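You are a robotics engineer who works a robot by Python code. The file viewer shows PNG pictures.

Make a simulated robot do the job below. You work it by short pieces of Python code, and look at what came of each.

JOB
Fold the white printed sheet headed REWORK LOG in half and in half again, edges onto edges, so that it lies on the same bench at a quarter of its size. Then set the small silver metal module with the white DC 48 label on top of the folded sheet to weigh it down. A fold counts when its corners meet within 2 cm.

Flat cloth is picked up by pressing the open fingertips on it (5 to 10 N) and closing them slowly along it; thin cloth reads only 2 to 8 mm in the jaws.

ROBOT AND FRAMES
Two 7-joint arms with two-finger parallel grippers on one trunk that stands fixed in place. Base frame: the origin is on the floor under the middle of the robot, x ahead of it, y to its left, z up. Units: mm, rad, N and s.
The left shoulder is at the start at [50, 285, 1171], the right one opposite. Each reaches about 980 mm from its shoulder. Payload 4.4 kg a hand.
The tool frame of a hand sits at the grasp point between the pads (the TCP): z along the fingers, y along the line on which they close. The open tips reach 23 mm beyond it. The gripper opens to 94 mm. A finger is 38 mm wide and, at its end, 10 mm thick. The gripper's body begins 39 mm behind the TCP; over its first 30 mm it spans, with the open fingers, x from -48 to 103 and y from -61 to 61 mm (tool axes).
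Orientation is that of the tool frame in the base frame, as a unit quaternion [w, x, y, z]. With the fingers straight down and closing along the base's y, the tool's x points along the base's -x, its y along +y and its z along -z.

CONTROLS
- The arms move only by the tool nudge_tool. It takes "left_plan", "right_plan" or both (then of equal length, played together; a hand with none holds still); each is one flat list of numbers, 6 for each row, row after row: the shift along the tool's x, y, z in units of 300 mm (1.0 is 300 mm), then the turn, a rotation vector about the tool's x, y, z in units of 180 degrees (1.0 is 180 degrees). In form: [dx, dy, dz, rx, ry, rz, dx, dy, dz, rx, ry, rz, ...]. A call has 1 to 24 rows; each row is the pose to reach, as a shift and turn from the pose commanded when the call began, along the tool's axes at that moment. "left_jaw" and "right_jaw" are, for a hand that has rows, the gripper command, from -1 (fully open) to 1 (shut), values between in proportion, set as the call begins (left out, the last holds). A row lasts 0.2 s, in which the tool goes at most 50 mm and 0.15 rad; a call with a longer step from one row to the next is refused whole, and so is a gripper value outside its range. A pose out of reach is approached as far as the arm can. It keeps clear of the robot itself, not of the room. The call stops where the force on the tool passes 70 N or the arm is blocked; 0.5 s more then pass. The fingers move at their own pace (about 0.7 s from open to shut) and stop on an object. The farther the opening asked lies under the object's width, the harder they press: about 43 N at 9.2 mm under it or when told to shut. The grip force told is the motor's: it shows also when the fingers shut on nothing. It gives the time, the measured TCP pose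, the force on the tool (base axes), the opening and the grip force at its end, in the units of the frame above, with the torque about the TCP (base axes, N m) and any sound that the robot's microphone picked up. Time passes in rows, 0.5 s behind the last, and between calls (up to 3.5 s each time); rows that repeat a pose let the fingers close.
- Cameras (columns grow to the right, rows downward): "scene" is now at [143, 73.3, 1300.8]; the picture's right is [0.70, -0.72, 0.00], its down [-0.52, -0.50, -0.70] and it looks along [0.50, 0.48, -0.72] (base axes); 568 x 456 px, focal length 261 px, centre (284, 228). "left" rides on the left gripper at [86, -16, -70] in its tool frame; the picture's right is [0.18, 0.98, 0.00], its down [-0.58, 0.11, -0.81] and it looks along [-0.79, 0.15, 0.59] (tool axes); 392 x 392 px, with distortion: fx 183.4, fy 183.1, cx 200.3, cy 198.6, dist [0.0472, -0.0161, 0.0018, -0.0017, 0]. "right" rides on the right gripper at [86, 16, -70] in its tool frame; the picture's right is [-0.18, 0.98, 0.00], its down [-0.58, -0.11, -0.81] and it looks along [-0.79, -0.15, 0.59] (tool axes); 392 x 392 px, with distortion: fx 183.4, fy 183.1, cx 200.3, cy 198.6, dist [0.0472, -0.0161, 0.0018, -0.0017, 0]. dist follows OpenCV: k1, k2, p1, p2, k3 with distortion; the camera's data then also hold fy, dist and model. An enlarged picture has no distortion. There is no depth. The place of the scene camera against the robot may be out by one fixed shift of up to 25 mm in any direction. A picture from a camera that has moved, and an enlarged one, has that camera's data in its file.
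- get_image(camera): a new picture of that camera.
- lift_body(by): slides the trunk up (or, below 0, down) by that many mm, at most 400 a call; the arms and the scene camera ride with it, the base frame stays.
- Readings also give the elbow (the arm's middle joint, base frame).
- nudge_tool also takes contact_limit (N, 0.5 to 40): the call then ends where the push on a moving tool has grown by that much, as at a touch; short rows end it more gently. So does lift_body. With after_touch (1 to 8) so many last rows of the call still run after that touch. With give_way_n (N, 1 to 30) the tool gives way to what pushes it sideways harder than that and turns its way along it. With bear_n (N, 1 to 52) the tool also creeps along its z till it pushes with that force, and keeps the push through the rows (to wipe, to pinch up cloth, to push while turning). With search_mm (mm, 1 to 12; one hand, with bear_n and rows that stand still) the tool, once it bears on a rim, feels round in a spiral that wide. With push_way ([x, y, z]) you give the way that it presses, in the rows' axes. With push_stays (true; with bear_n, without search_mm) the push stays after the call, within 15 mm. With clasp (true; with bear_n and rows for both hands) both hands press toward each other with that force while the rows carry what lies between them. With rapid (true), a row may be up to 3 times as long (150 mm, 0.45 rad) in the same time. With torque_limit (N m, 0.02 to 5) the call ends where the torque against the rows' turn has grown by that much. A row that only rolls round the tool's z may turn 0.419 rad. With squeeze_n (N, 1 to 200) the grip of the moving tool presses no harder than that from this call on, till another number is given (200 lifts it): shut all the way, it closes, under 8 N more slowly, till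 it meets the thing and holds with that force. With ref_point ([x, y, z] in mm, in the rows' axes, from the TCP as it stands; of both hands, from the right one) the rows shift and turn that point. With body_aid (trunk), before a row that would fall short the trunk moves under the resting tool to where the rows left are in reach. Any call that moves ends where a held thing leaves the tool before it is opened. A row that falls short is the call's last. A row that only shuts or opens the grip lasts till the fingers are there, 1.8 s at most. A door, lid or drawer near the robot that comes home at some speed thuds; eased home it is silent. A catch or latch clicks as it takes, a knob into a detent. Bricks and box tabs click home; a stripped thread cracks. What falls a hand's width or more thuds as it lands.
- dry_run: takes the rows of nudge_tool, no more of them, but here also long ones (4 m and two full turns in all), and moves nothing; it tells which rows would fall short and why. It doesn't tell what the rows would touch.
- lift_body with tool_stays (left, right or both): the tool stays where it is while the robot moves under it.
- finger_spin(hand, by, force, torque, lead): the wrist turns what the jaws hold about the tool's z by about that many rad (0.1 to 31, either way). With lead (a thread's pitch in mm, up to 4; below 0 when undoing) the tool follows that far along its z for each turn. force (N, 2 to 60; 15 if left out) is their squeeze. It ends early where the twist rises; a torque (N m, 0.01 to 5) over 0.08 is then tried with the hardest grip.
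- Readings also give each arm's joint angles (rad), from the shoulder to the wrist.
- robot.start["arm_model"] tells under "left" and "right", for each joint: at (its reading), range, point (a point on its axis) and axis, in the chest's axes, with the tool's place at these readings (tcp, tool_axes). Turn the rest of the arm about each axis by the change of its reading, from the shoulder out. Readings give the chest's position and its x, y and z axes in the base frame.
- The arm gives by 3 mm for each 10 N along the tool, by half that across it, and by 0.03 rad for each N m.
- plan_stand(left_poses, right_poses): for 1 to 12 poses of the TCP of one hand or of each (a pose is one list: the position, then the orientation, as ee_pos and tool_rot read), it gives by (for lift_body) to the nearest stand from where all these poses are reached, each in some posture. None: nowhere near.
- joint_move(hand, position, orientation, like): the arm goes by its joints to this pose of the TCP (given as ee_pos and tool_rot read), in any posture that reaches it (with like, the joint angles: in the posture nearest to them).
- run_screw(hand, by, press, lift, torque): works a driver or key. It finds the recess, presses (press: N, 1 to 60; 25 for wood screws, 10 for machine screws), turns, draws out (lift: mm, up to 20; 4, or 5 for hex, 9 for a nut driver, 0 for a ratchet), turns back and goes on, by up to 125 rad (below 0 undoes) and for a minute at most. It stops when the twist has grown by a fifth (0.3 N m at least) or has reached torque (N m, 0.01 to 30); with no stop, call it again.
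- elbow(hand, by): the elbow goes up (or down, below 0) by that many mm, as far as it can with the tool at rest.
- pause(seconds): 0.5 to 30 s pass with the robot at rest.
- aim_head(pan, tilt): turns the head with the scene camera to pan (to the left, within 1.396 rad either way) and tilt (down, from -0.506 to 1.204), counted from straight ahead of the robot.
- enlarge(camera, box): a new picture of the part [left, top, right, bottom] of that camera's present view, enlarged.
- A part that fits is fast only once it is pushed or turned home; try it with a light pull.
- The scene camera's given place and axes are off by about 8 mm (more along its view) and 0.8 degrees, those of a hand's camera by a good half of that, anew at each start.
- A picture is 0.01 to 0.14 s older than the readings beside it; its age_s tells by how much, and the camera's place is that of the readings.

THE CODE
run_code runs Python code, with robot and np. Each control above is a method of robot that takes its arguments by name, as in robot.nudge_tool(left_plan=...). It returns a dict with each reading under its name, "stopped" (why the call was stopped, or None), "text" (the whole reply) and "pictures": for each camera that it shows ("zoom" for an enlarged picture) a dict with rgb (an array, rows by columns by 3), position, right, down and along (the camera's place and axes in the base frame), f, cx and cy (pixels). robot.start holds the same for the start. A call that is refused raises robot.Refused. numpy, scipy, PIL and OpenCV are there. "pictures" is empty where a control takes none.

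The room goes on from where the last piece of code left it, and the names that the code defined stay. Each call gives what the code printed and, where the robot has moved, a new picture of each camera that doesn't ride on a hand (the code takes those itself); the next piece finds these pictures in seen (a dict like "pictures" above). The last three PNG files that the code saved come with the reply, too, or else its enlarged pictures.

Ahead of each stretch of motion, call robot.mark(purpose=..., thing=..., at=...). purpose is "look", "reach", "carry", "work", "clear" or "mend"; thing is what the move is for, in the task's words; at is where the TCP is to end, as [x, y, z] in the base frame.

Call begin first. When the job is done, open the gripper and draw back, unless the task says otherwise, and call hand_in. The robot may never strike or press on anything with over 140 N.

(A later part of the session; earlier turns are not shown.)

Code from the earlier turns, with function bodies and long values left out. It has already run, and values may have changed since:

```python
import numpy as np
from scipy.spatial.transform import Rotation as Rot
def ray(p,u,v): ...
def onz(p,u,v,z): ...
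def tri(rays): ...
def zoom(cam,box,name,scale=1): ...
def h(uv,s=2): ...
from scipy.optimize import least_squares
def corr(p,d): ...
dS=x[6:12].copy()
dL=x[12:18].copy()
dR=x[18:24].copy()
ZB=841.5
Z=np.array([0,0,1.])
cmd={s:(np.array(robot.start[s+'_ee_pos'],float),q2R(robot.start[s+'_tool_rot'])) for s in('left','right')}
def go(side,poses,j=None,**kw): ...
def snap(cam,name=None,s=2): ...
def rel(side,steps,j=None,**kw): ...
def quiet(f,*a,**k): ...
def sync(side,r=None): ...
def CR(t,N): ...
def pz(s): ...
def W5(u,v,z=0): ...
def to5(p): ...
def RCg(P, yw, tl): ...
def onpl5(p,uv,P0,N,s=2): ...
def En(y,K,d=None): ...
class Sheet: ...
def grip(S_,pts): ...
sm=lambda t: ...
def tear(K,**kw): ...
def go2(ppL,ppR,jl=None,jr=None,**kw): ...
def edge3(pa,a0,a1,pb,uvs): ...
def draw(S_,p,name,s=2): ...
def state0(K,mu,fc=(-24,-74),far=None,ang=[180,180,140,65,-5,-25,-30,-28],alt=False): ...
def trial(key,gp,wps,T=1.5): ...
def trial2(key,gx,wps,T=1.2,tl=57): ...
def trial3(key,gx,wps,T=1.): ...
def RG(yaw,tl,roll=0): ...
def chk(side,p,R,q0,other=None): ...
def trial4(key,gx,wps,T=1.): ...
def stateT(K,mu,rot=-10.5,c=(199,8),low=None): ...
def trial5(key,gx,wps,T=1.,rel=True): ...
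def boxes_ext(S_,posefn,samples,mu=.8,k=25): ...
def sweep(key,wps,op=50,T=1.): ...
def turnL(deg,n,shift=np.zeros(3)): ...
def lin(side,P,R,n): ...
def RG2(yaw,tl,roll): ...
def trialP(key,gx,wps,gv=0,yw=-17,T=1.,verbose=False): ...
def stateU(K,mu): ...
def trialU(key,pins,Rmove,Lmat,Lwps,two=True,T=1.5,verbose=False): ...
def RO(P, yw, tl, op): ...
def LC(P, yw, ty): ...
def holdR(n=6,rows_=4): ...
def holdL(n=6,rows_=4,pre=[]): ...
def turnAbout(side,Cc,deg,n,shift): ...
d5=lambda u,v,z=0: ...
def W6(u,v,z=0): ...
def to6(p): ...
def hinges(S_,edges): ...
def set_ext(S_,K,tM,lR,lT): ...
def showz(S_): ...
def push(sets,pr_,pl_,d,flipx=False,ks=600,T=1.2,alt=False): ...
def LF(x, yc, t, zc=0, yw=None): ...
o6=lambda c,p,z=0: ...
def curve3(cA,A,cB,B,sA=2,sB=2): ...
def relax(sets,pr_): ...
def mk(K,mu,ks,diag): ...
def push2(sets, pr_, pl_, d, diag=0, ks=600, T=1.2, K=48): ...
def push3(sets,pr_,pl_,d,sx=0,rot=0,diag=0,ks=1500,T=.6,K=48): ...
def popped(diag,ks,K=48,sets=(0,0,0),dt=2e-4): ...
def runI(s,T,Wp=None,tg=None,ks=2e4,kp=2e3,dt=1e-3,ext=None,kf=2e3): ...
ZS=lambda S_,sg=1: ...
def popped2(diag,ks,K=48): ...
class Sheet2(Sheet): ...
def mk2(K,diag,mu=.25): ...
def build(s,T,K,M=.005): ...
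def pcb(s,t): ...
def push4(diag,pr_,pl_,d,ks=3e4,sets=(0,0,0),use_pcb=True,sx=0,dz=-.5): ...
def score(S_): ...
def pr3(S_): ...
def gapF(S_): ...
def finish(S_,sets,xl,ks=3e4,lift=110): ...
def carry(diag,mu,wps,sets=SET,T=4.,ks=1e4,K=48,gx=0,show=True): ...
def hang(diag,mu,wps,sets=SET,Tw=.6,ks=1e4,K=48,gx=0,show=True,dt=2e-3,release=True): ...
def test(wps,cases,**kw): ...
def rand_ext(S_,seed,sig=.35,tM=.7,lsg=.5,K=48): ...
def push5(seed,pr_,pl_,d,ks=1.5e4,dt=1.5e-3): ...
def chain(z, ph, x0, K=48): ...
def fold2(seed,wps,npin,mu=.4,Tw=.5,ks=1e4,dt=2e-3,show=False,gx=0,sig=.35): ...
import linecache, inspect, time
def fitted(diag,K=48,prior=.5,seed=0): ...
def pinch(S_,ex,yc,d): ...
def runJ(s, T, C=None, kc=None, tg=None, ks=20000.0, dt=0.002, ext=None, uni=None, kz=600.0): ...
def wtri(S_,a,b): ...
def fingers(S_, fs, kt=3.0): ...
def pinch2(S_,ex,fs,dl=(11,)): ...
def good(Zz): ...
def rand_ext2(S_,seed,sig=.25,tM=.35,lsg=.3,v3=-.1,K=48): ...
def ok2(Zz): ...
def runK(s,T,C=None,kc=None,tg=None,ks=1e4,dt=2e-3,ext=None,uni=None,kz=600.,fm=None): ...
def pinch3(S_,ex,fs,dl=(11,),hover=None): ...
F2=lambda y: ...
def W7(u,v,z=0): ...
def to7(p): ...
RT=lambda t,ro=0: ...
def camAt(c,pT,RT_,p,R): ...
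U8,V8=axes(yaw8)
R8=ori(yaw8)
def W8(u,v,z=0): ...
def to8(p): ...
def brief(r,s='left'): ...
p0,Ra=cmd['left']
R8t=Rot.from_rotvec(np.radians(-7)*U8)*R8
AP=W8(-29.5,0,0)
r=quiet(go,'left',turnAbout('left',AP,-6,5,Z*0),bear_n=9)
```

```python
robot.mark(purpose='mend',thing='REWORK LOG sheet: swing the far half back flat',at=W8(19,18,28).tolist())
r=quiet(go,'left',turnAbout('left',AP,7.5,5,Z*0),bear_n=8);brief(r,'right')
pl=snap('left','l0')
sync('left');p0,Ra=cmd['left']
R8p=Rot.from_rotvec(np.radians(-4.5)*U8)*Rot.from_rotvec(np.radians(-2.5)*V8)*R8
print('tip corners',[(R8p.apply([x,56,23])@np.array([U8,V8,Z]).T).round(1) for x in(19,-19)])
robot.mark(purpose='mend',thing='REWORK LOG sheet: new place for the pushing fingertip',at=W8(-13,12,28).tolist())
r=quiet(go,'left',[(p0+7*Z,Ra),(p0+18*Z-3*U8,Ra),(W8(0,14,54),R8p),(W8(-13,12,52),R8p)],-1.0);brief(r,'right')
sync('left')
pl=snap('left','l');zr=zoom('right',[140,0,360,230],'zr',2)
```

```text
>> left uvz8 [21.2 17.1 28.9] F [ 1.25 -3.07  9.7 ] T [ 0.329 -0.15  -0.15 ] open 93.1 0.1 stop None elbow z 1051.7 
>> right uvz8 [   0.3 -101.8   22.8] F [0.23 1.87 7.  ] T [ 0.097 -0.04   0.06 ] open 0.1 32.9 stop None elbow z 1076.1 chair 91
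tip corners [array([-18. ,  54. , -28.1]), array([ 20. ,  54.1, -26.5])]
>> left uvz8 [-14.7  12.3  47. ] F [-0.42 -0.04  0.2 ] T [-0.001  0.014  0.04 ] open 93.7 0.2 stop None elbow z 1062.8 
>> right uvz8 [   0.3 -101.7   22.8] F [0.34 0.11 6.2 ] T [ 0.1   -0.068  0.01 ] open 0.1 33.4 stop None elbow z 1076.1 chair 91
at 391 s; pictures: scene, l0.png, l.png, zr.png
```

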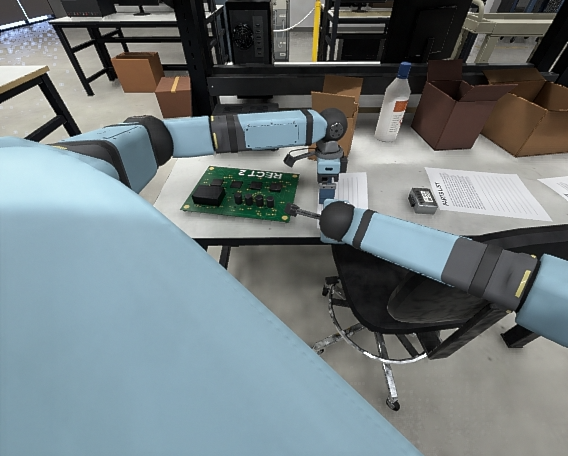

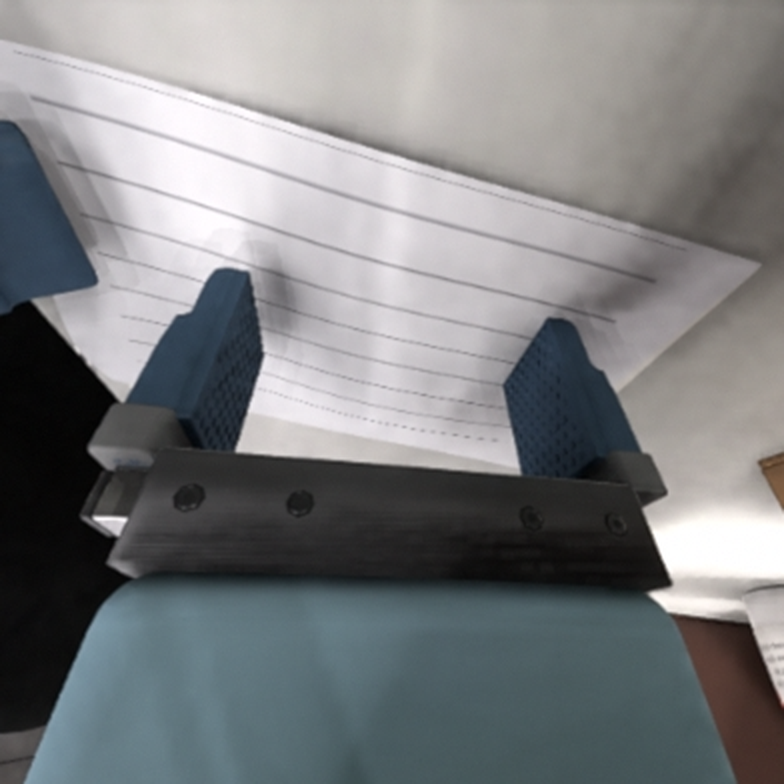

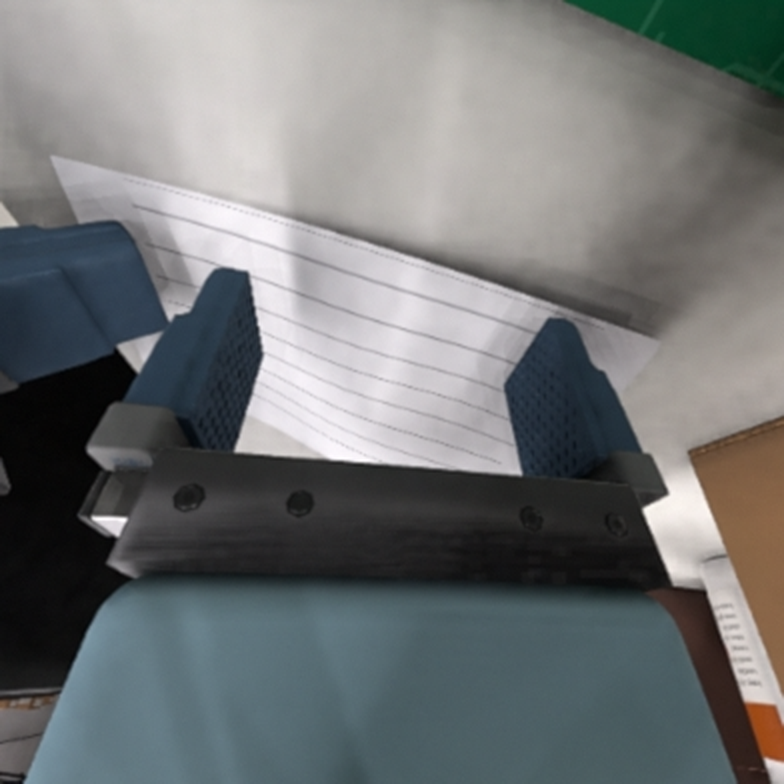

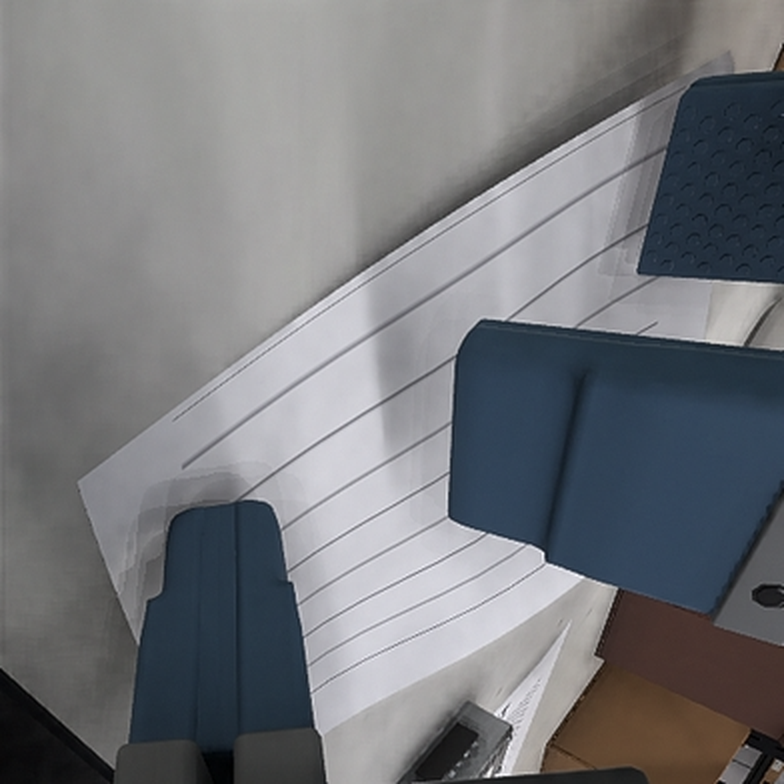

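```python
robot.mark(purpose='work',thing='REWORK LOG sheet: push up the second fold',at=W8(-13,-10,29).tolist())
r=quiet(go,'left',[(W8(-13,13,z),R8p) for z in(41,35,31.5,30.5)]+[(W8(-13,13,30.5),R8p)]*2,bear_n=12);brief(r,'right')
pl=snap('left','l');zr=zoom('right',[140,0,360,230],'zr',2)
zs=zoom('scene',[300,160,390,230],'zs',2)
```

```text
>> left uvz8 [-11.7  13.   27.2] F [-1.96 -1.33 12.35] T [0.721 0.239 0.03 ] open 93.7 0.0 stop None elbow z 1056.5 
>> right uvz8 [   0.4 -100.9   22.5] F [-0.06  0.81  7.88] T [ 0.082 -0.105  0.02 ] open 0.1 33.3 stop None elbow z 1073.0 chair 92
at 393 s; pictures: scene, l.png, zr.png, zs.png
```

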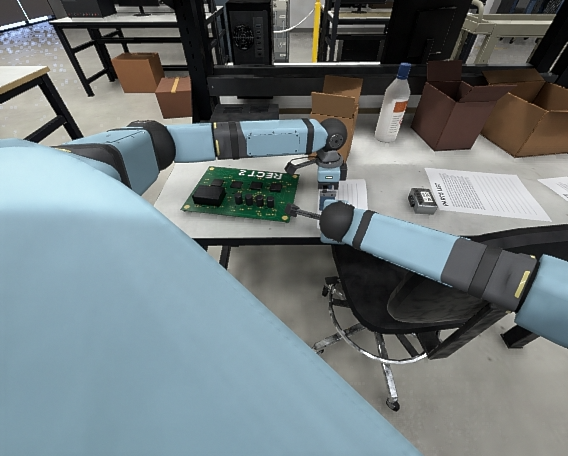

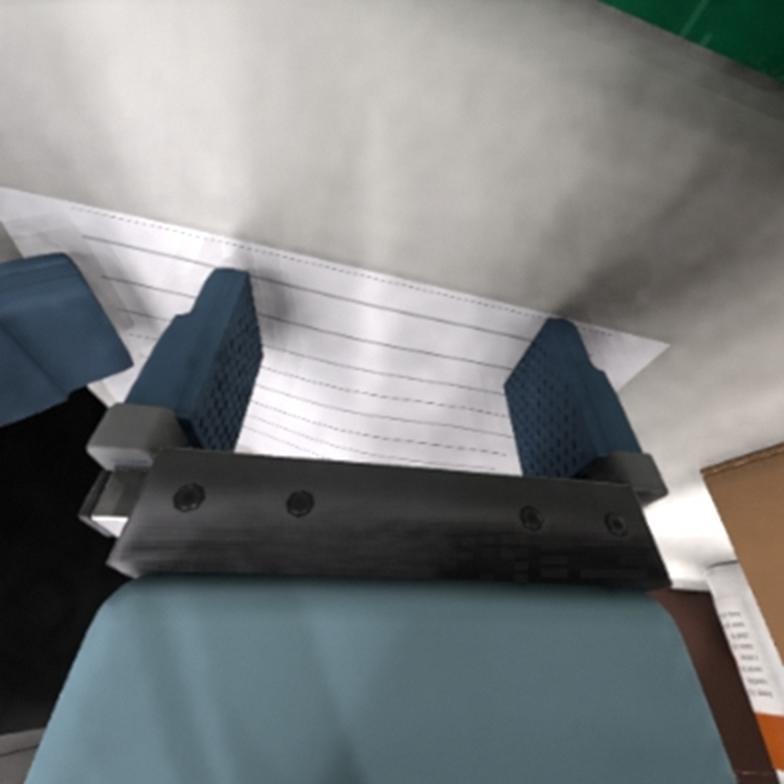

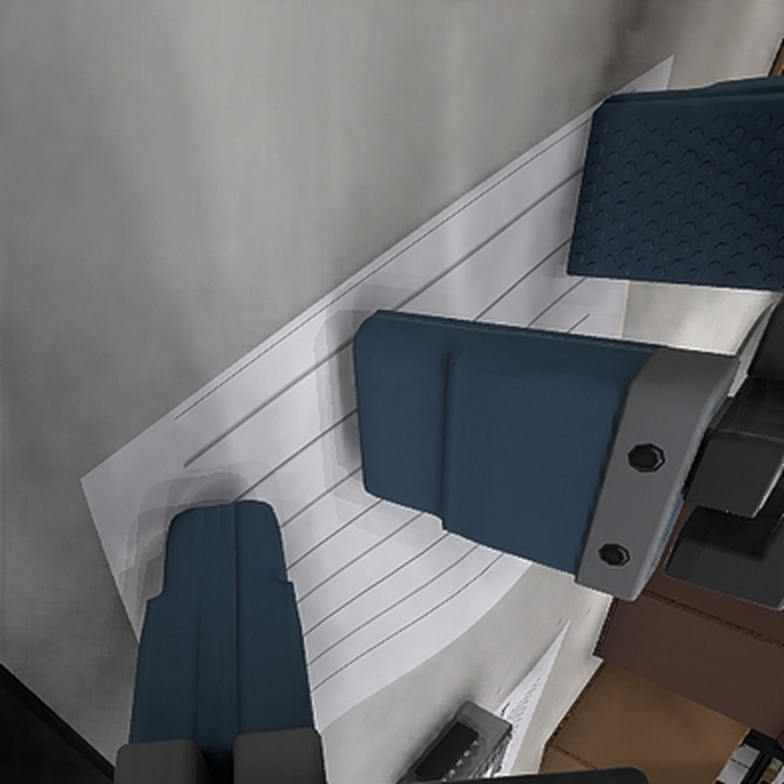

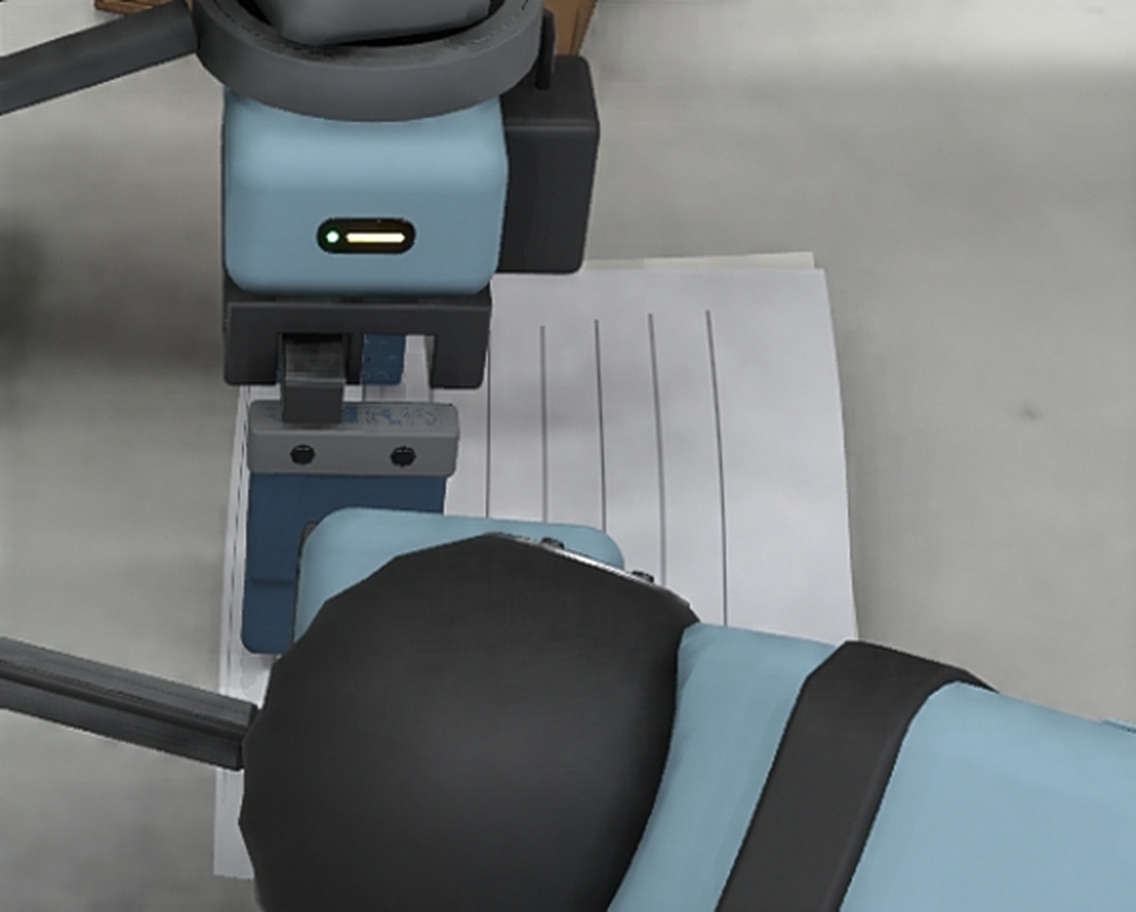

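```python
r=quiet(rel,'left',[(-V8*s,Z*0) for s in (1.5,4,6.5,8)],bear_n=12);brief(r,'right')
pl=snap('left','l');zr=zoom('right',[140,0,360,230],'zr',2)
zs=zoom('scene',[300,160,390,230],'zs',2)
```

```text
>> left uvz8 [-11.8   6.   26.5] F [-0.86  5.46 11.8 ] T [ 0.74   0.199 -0.03 ] open 94.0 1.5 stop None elbow z 1054.5 
>> right uvz8 [   0.6 -101.1   22.5] F [-0.74 -1.71  7.5 ] T [ 0.021 -0.069 -0.06 ] open 0.1 33.2 stop None elbow z 1073.0 chair 92
at 394 s; pictures: scene, l.png, zr.png, zs.png
```

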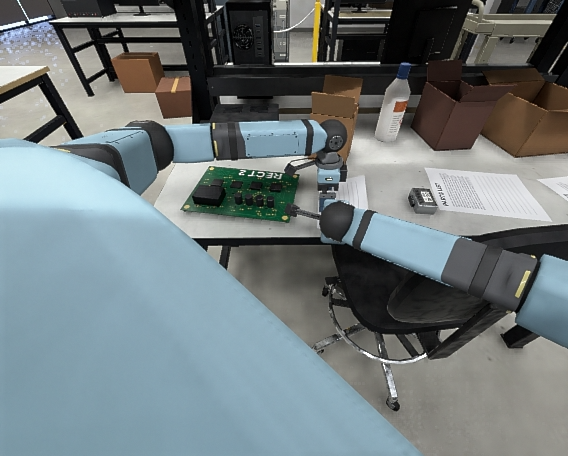

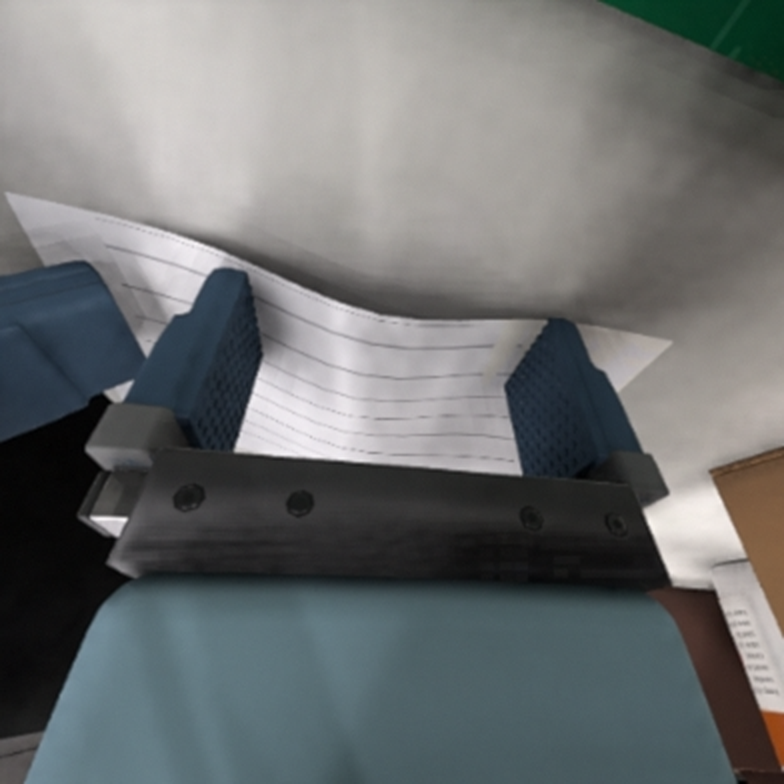

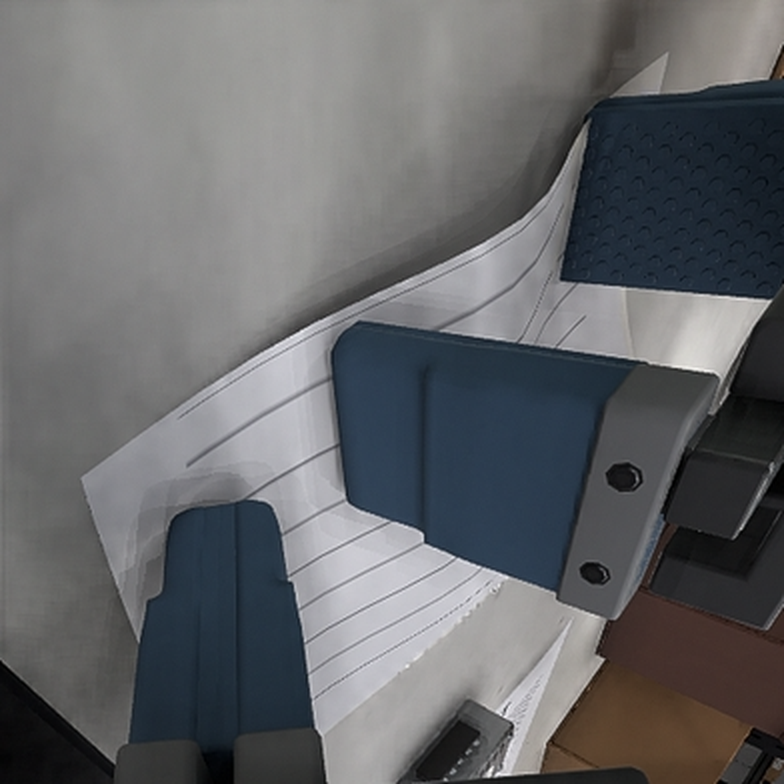

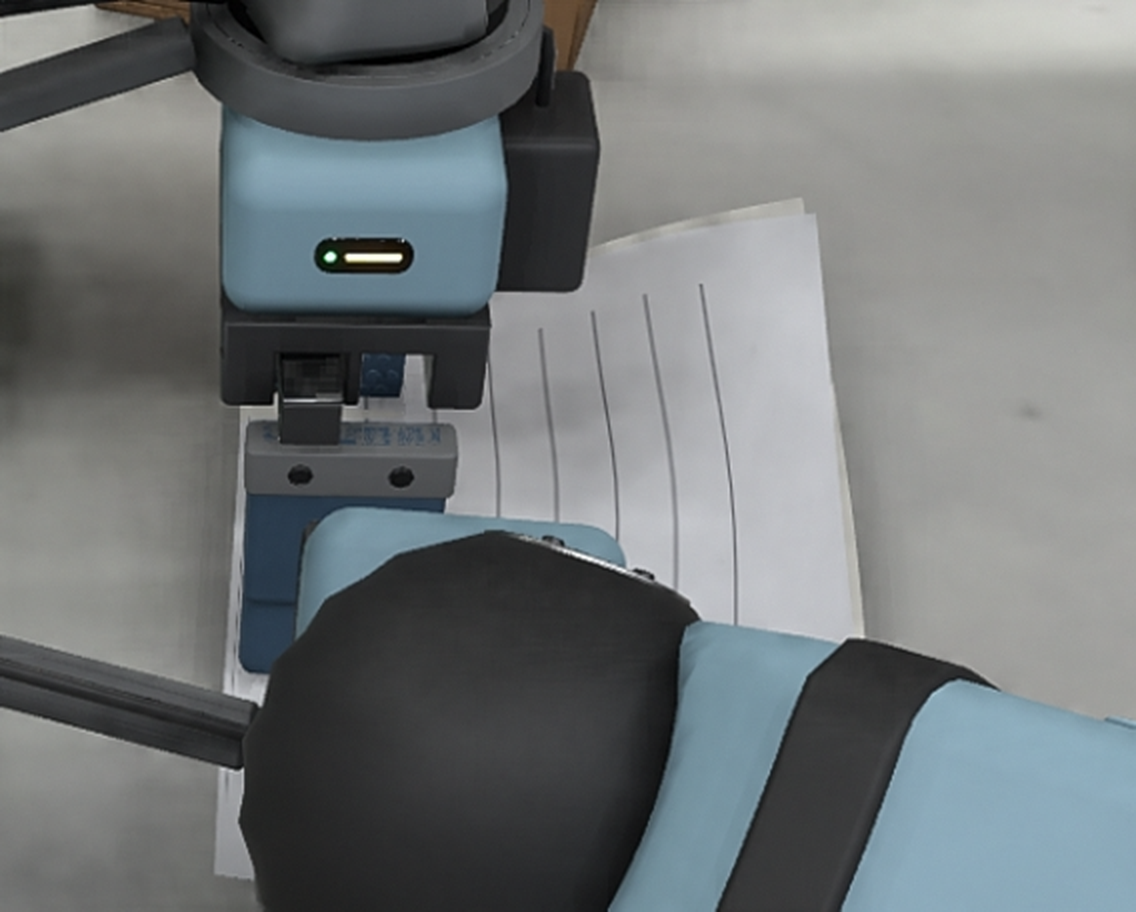

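```python
zl=zoom('left',[100,130,300,250],'zl',2)
zr2=zoom('right',[220,40,350,230],'zr2',2)
cs=corr(zs,dS);cr=corr(zr,dR)
for n,uv in[('top far corner',(816,213)),('bottom far corner',(803,199)),('l9 far',(701,285)),('l8 far',(645,294)),('l7 far',(593,311)),('l6 far',(541,329))]:
    print(n,[to8(onz(cs,*h(uv),ZB+z)).round().tolist() for z in(1,10,20,30)])
print('l6 far?',[(k,to8(tri([ray(cs,*h(a)),ray(cr,*h((585,316)))])[0]).round(1),tri([ray(cs,*h(a)),ray(cr,*h((585,316)))])[1]) for k,a in(('l7',(593,311)),('l6',(541,329)))])
```

```text
top far corner [[121.0, 148.0, 1.0], [117.0, 134.0, 10.0], [113.0, 119.0, 20.0], [109.0, 104.0, 30.0]]
bottom far corner [[118.0, 154.0, 1.0], [115.0, 140.0, 10.0], [111.0, 125.0, 20.0], [107.0, 109.0, 30.0]]
l9 far [[89.0, 114.0, 1.0], [86.0, 101.0, 10.0], [83.0, 87.0, 20.0], [79.0, 72.0, 30.0]]
l8 far [[75.0, 109.0, 1.0], [72.0, 96.0, 10.0], [69.0, 82.0, 20.0], [66.0, 67.0, 30.0]]
l7 far [[62.0, 101.0, 1.0], [59.0, 88.0, 10.0], [57.0, 74.0, 20.0], [54.0, 60.0, 30.0]]
l6 far [[49.0, 92.0, 1.0], [47.0, 80.0, 10.0], [44.0, 66.0, 20.0], [42.0, 51.0, 30.0]]
l6 far? [('l7', array([ 66.6, 130.2, -18.2]), [1.5, 1.5]), ('l6', array([ 51. , 104.6,  -7.8]), [0.1, 0.1])]
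at 394 s; pictures: zl.png, zr2.png
```

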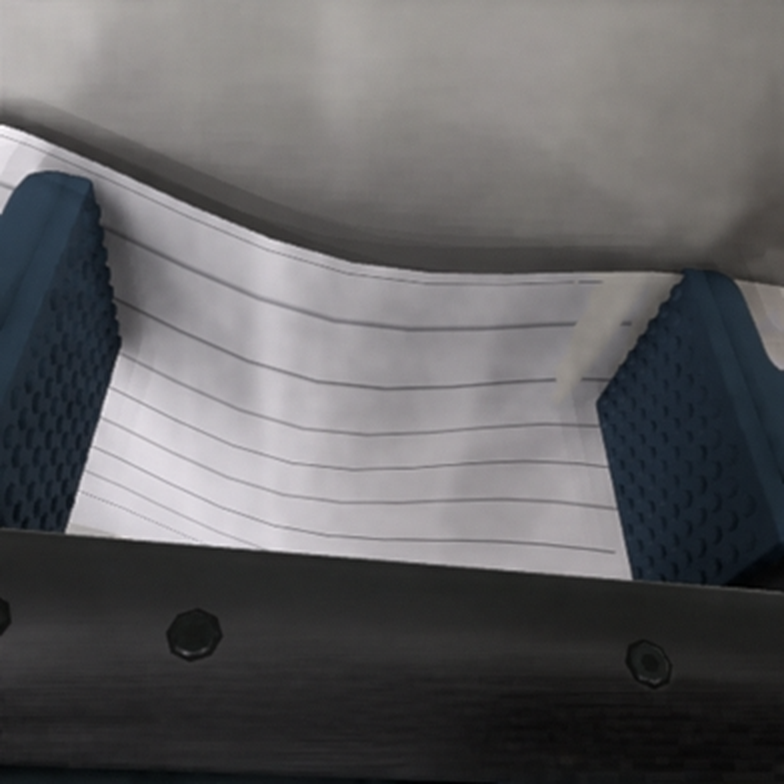

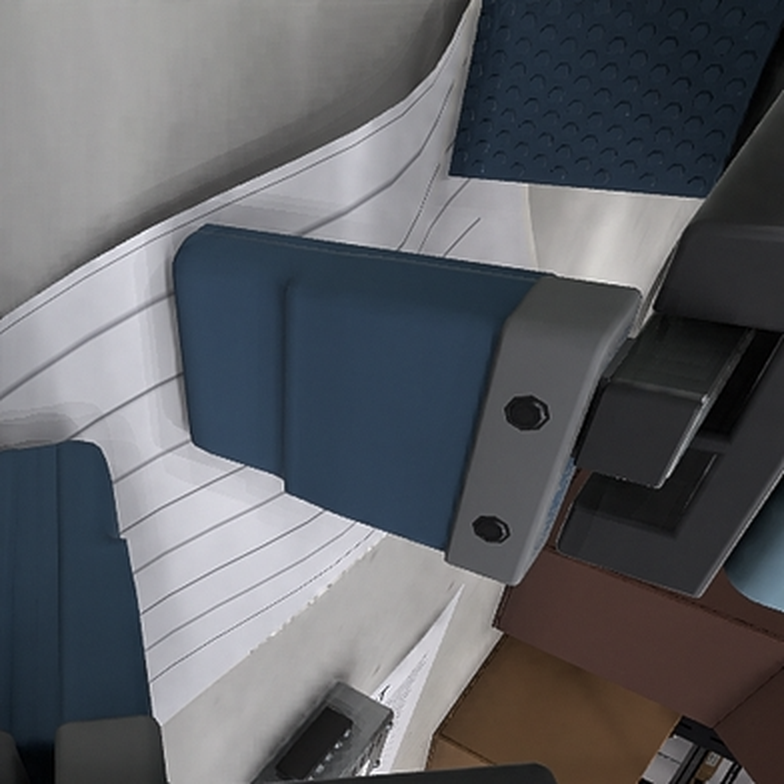

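```python
def projN(p,X):
    X=X-np.array(p['position']);c=np.c_[X@p['right'],X@p['down'],X@p['along']];a=c[:,0]/c[:,2];b=c[:,1]/c[:,2]
    if p.get('dist') is not None:
        k1,k2,p1,p2,_=p['dist'];r2=a*a+b*b;f=1+k1*r2+k2*r2*r2;a,b=a*f+2*p1*a*b+p2*(r2+2*a*a),b*f+p1*(r2+2*b*b)+2*p2*a*b
    return np.c_[p['cx']+p['f']*a,p['cy']+p.get('fy',p['f'])*b]
def CRf(t):
    # rows from the first crease (mirror neighbour) to the open end
    B=CR(np.atleast_1d(t),4);s=np.clip(np.atleast_1d(t)*4,0,4-1e-9);f=np.where(s<1,s,0);w0=(-f**3+2*f**2-f)/2
    B[:,0]-=2*w0;B[:,1]+=2*w0;return B
SL=lambda k:(7+12.8*(k-1))/138.5
def curve(name):
    t=np.linspace(0,1,60)
    if name[0]=='l': a=np.full(60,SL(int(name[1])));b=.1+.8*t
    else: a,b={'crease':(0*t,t),'open':(0*t+1,t),'front':(t,0*t),'far':(t,0*t+1)}[name]
    return (CRf(a)[:,:,None]*CR(b,4)[:,None,:]).reshape(60,25)
def fitmesh(obs,pts,X0,Wf,fix=[],wl=1.,ws=.03):
    Cv={n:curve(n) for c,n,P in obs};B8=np.array([Wf(1,0)-Wf(0,0),Wf(0,1)-Wf(0,0),Z]);O=Wf(0,0)
    Pw=[(CRf(a)[:,:,None]*CR(np.array([b]),4)[:,None,:]).reshape(25) for c,a,b,uv in pts]
    def res(x,split=False):
        X=x.reshape(25,3);Xw=O+X@B8;G=X.reshape(5,5,3);e=[]
        for c,n,P in obs:
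            S=Cv[n]@Xw;q=projN(c,S);sc=np.linalg.norm(S-c['position'],axis=1)/c['f'];P=(np.array(P,float)-.5)/2
            d=q[1:]-q[:-1];t=np.clip(((P[:,None]-q[None,:-1])*d).sum(2)/((d*d).sum(1)+1e-9),0,1);D=np.linalg.norm(P[:,None]-q[None,:-1]-t[...,None]*d,axis=2);k=D.argmin(1)
            e+=list(D[np.arange(len(P)),k]*sc[k]*(.6 if sc[0]*c['f']>500 else 1))
        for (c,a,b,uv),w in zip(pts,Pw):
            S=(w@Xw)[None];di=np.linalg.norm(S-c['position']);e+=list((projN(c,S)[0]-(np.array(uv)-.5)/2)*di/c['f']*(.3 if di>500 else .7))
        n=len(e)
        e+=list((np.linalg.norm(G[1:]-G[:-1],axis=2)-34.6).ravel()*wl)+list((np.linalg.norm(G[:,1:]-G[:,:-1],axis=2)-52.75).ravel()*wl)
        e+=list((np.maximum(np.linalg.norm(G[1:,1:]-G[:-1,:-1],axis=2),np.linalg.norm(G[1:,:-1]-G[:-1,1:],axis=2))-63.1).ravel()*wl)
        e+=list((G[2:]-2*G[1:-1]+G[:-2]).ravel()*ws)+list(np.minimum(X[:,2]-1,0))
        for i,j,z in fix: e.append(G[i,j,2]-z)
        return (np.array(e[:n]),np.array(e[n:])) if split else np.array(e)
    so=least_squares(res,X0.ravel(),loss='soft_l1',max_nfev=60);a,b=res(so.x,True);G=so.x.reshape(5,5,3)
    print('rms image',np.sqrt((a*a).mean()).round(2),'max',np.abs(a).max().round(1),'mesh',np.abs(b).max().round(1))
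    for j in range(4,-1,-1): print('  '.join('(%4.0f %4.0f %3.0f)'%tuple(G[i,j]) for i in range(5)))
    return G
cl=corr(zl,dL);cr2=corr(zr2,dR)
obs=[(cl,'l1',[(0,133),(270,248),(420,280),(575,282)]),(cl,'l2',[(107,232),(250,295),(335,320),(410,329),(575,324)]),(cl,'l3',[(117,298),(240,355),(320,380),(390,388),(555,380),(607,380)]),(cl,'l4',[(122,352),(230,402),(305,427),(370,435),(530,425),(600,425)]),(cl,'l5',[(113,390),(225,437),(295,461),(350,469),(520,462),(608,466)]),(cl,'l6',[(106,422),(215,470),(285,494),(340,502),(500,499),(614,508)]),(cl,'l7',[(95,447),(205,498),(275,524),(330,534),(500,540),(613,552)]),(cl,'l8',[(87,470),(190,520),(265,549)]),(cl,'l9',[(80,492),(190,537)]),
 (cr2,'l1',[(0,333),(100,268),(300,172),(400,112)]),(cr2,'l2',[(0,397),(100,328),(172,293),(300,233),(385,185),(420,155),(448,90)]),(cr2,'l3',[(80,438),(182,374),(400,245),(437,175)]),(cr2,'l4',[(113,481),(188,437)]),(cr2,'l5',[(120,536),(243,466)]),(cr2,'l6',[(135,572),(283,492)]),(cr2,'l7',[(141,612),(318,511)]),(cr2,'l8',[(146,647),(338,518)]),(cr2,'l9',[(150,679),(360,524)]),(cr2,'open',[(163,722),(260,640),(385,533)]),(cr2,'far',[(528,185),(538,270)]),
 (cs,'l9',[(722,430),(735,520),(736,620)]),(cs,'l8',[(668,440),(677,520),(678,585)]),(cs,'l7',[(610,440),(619,520)]),(cs,'l6',[(552,450),(558,520)]),(cs,'far',[(590,255),(700,225)]),(cs,'open',[(832,390),(848,560),(858,640)])]
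clf=corr(pl,dL)
pts=[(cs,1.,1.,(816,213)),(cs,SL(9),.9,(701,285)),(cs,SL(8),.9,(645,294)),(cs,SL(7),.9,(593,311)),(cs,SL(6),.9,(541,329)),(clf,0.,0.,(5,192)),(clf,0.,1.,(672,342)),(cr,0.,0.,(82,480)),(cr,0.,1.,(667,52)),(clf,SL(2),.1,(105,245)),(clf,SL(3),.1,(122,284))]
X0=np.array([[[-29.5+34.6*i,[-105,-52.5,-4,45,97][j],[1,2,20,2+4*i,2+8*i][j]] for j in range(5)] for i in range(5)],float)
t0=time.time();G=fitmesh(obs,pts,X0,W8,fix=[(1,0,2),(0,3,1),(0,4,1)]);print(time.time()-t0)
```

```text
rms image 1.03 max 4.3 mesh 6.9
( -21  101   0)  (  13  101   1)  (  47  100   7)  (  75   98  26)  ( 107   93  38)
( -23   49   1)  (  11   48   3)  (  44   47   9)  (  76   46  22)  ( 110   46  16)
( -27   -0  18)  (   7   -3  16)  (  41   -5  19)  (  76   -7  19)  ( 108   -7   9)
( -31  -51   7)  (   3  -53   2)  (  37  -56   6)  (  71  -58   7)  ( 106  -59   3)
( -28 -103  -1)  (  -1 -106   1)  (  34 -108   1)  (  68 -110   1)  ( 103 -112   1)
15.94549560546875
at 394 s; pictures: none, as the robot has not moved
```

```python
robot.mark(purpose='mend',thing='REWORK LOG sheet: ease off so the lifted corner drops',at=W8(-12,10,27).tolist())
r=quiet(rel,'left',[(V8*s,Z*0) for s in (1.5,3,4.2)],bear_n=9);brief(r,'right')
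pl=snap('left','l');zr=zoom('right',[140,0,360,230],'zr',2)
zs=zoom('scene',[300,160,390,230],'zs',2)
```

```text
>> left uvz8 [-12.1   9.3  26.1] F [-0.71 -0.71 10.  ] T [0.509 0.167 0.06 ] open 93.8 0.0 stop None elbow z 1056.2 
>> right uvz8 [   0.7 -101.2   22.5] F [-0.6  -0.42  8.2 ] T [ 0.064 -0.064 -0.04 ] open 0.1 32.8 stop None elbow z 1073.0 chair 91
at 395 s; pictures: scene, l.png, zr.png, zs.png
```

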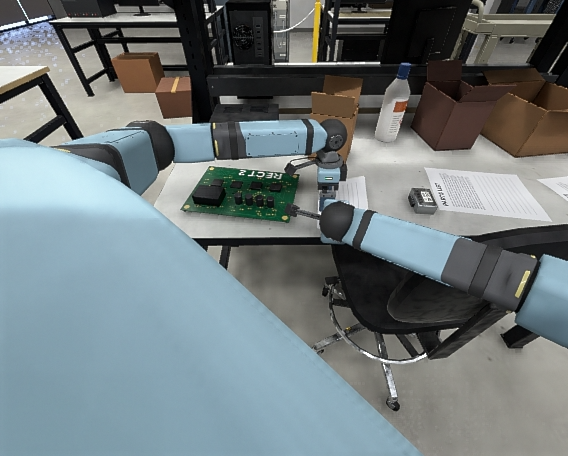

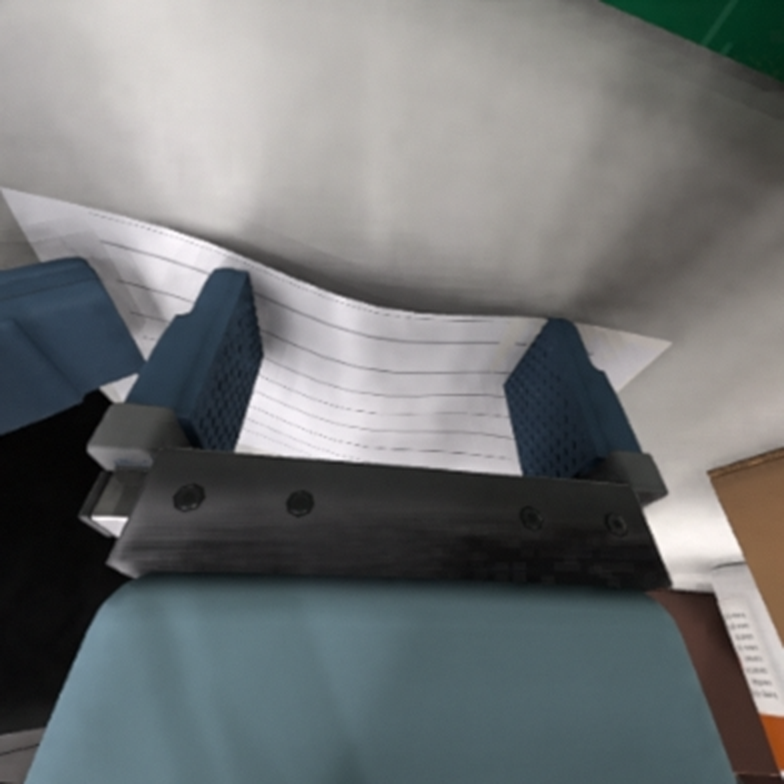

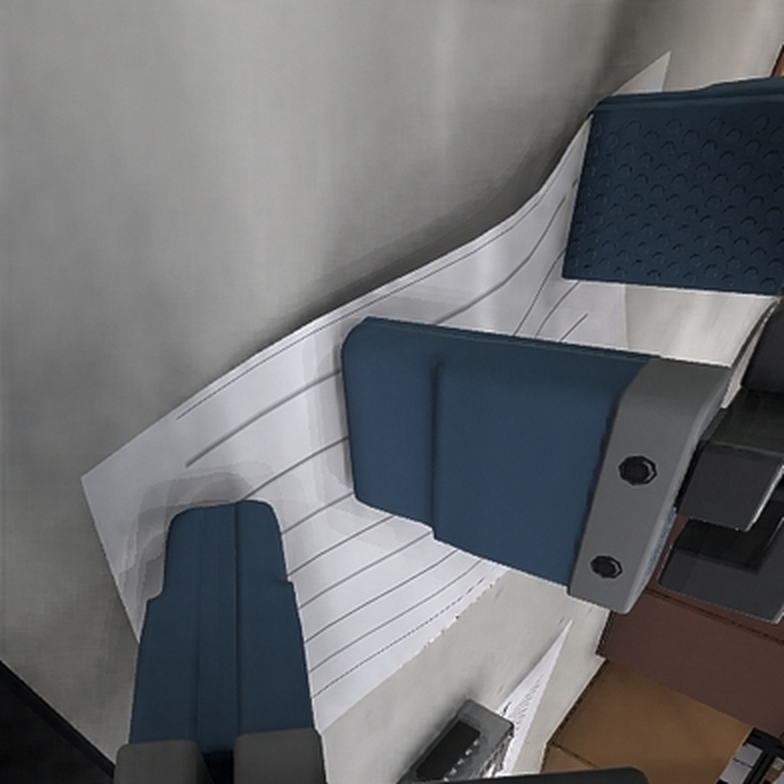

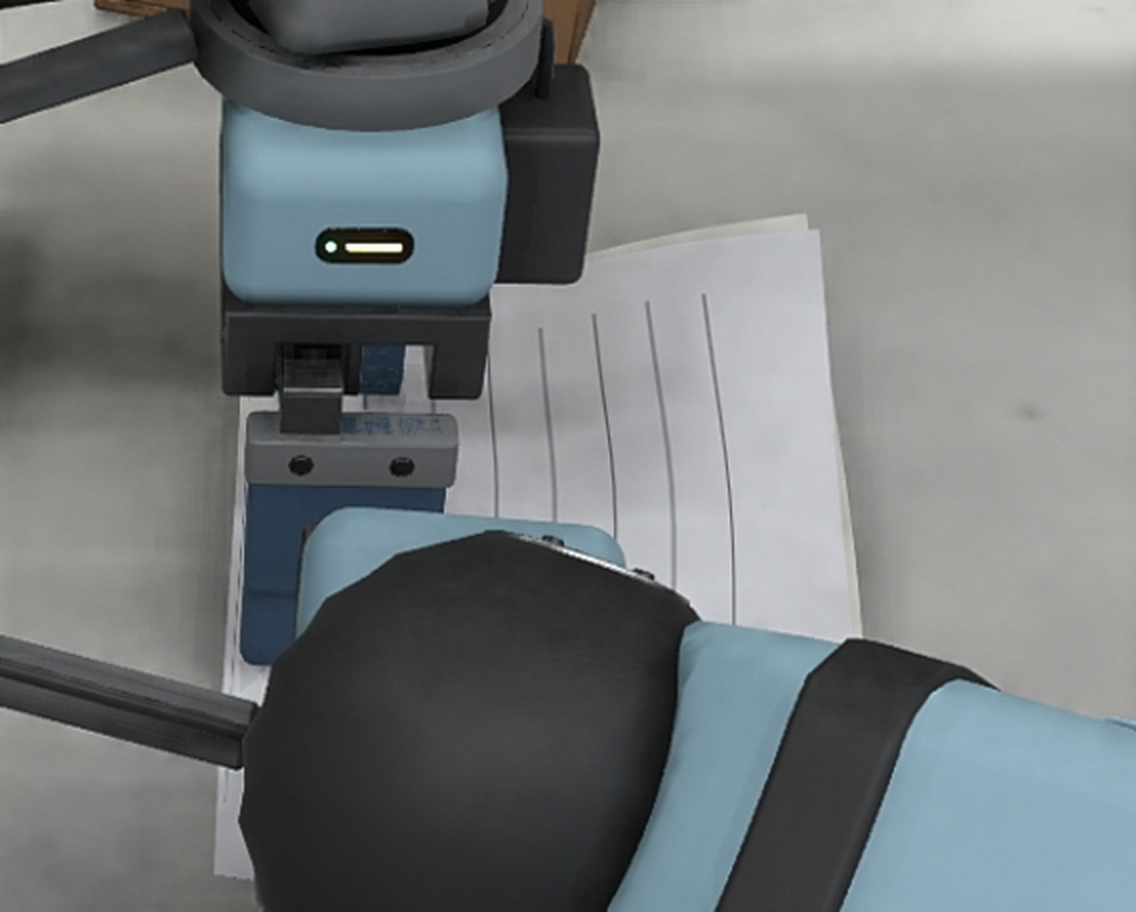

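```python
r=quiet(rel,'left',[(V8*s,Z*0) for s in (1.2,2.4,2.6)],bear_n=8);brief(r,'right')
pl=snap('left','l');zr=zoom('right',[140,0,360,230],'zr',2)
zs=zoom('scene',[300,160,390,230],'zs',2)
```

```text
>> left uvz8 [-11.1  11.8  28.1] F [-1.43 -1.93  8.9 ] T [0.43  0.166 0.04 ] open 93.7 0.0 stop None elbow z 1058.0 
>> right uvz8 [   0.7 -101.    22.5] F [ 1.1  -1.66  6.1 ] T [ 0.037 -0.081 -0.01 ] open 0.1 33.3 stop None elbow z 1073.0 chair 91
at 396 s; pictures: scene, l.png, zr.png, zs.png
```

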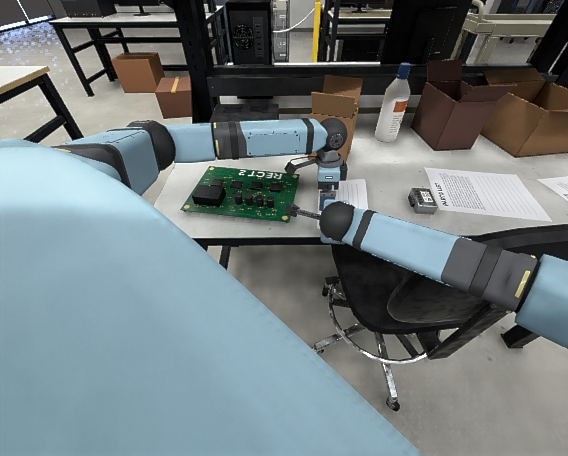

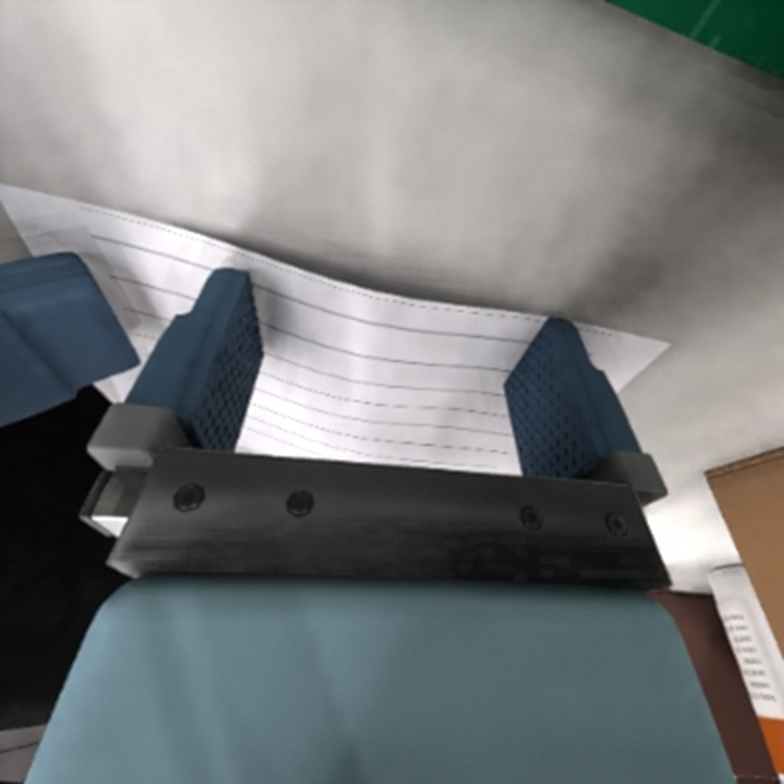

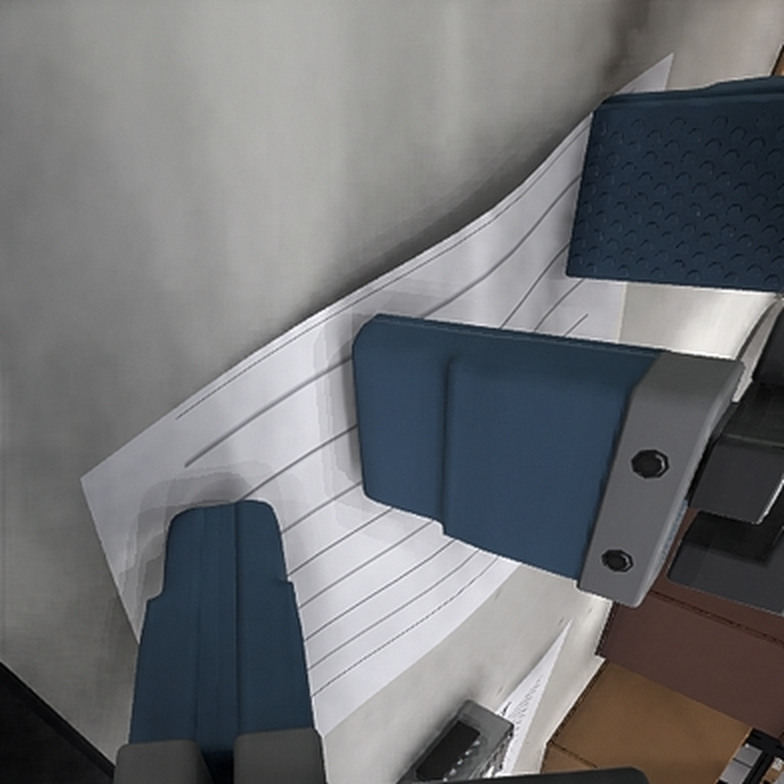

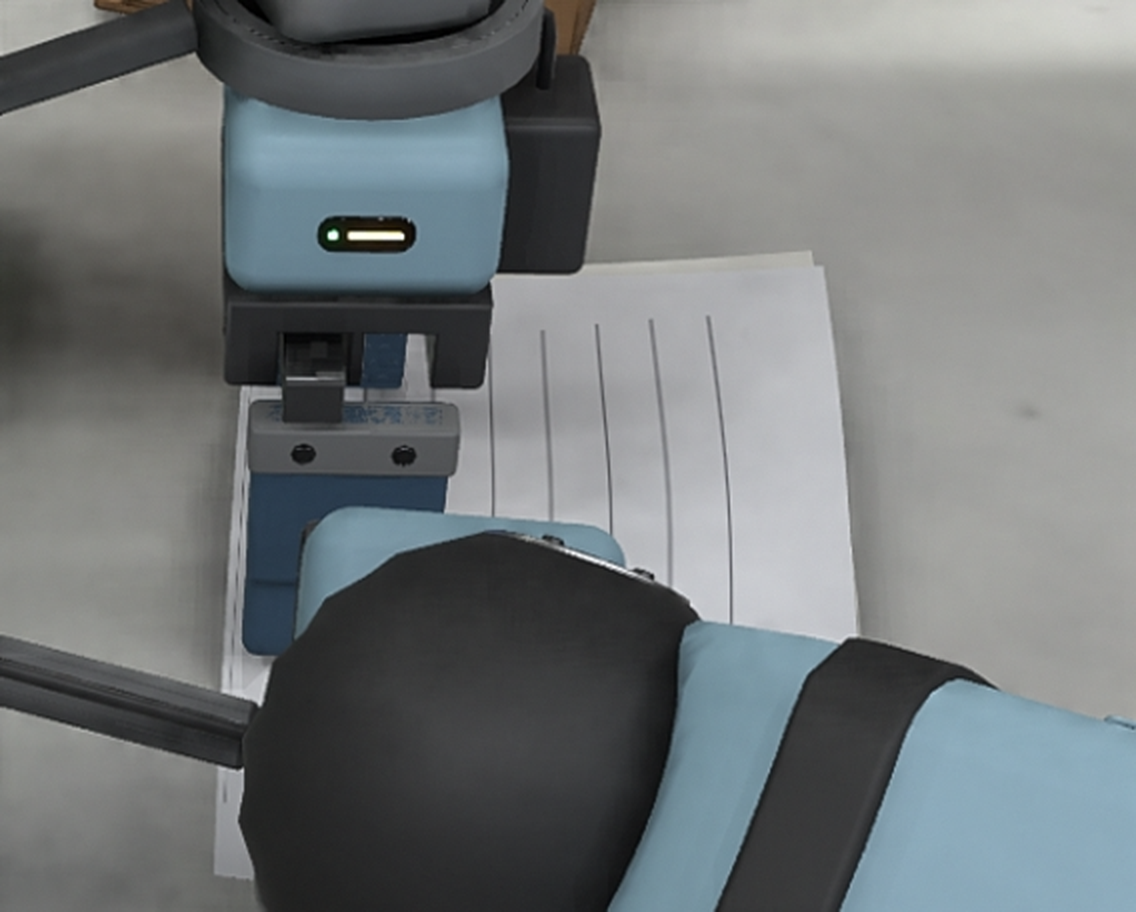

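```python
robot.mark(purpose='work',thing='REWORK LOG sheet: push up the second fold',at=W8(-12,-10,27).tolist())
r=quiet(rel,'left',[(-V8*s,Z*0) for s in (.8,1.6,2.4,3.2,4,4.8)],bear_n=8);brief(r,'right')
pl=snap('left','l');zr=zoom('right',[140,0,360,230],'zr',2)
zs=zoom('scene',[300,160,390,230],'zs',2)
```

```text
>> left uvz8 [-12.2   7.5  26.1] F [-0.95  2.96  7.5 ] T [ 0.536  0.106 -0.01 ] open 93.9 1.8 stop None elbow z 1055.2 
>> right uvz8 [   0.7 -101.    22.5] F [-0.15 -1.94  7.8 ] T [ 0.073 -0.085 -0.05 ] open 0.1 33.5 stop None elbow z 1076.2 chair 92
at 397 s; pictures: scene, l.png, zr.png, zs.png
```

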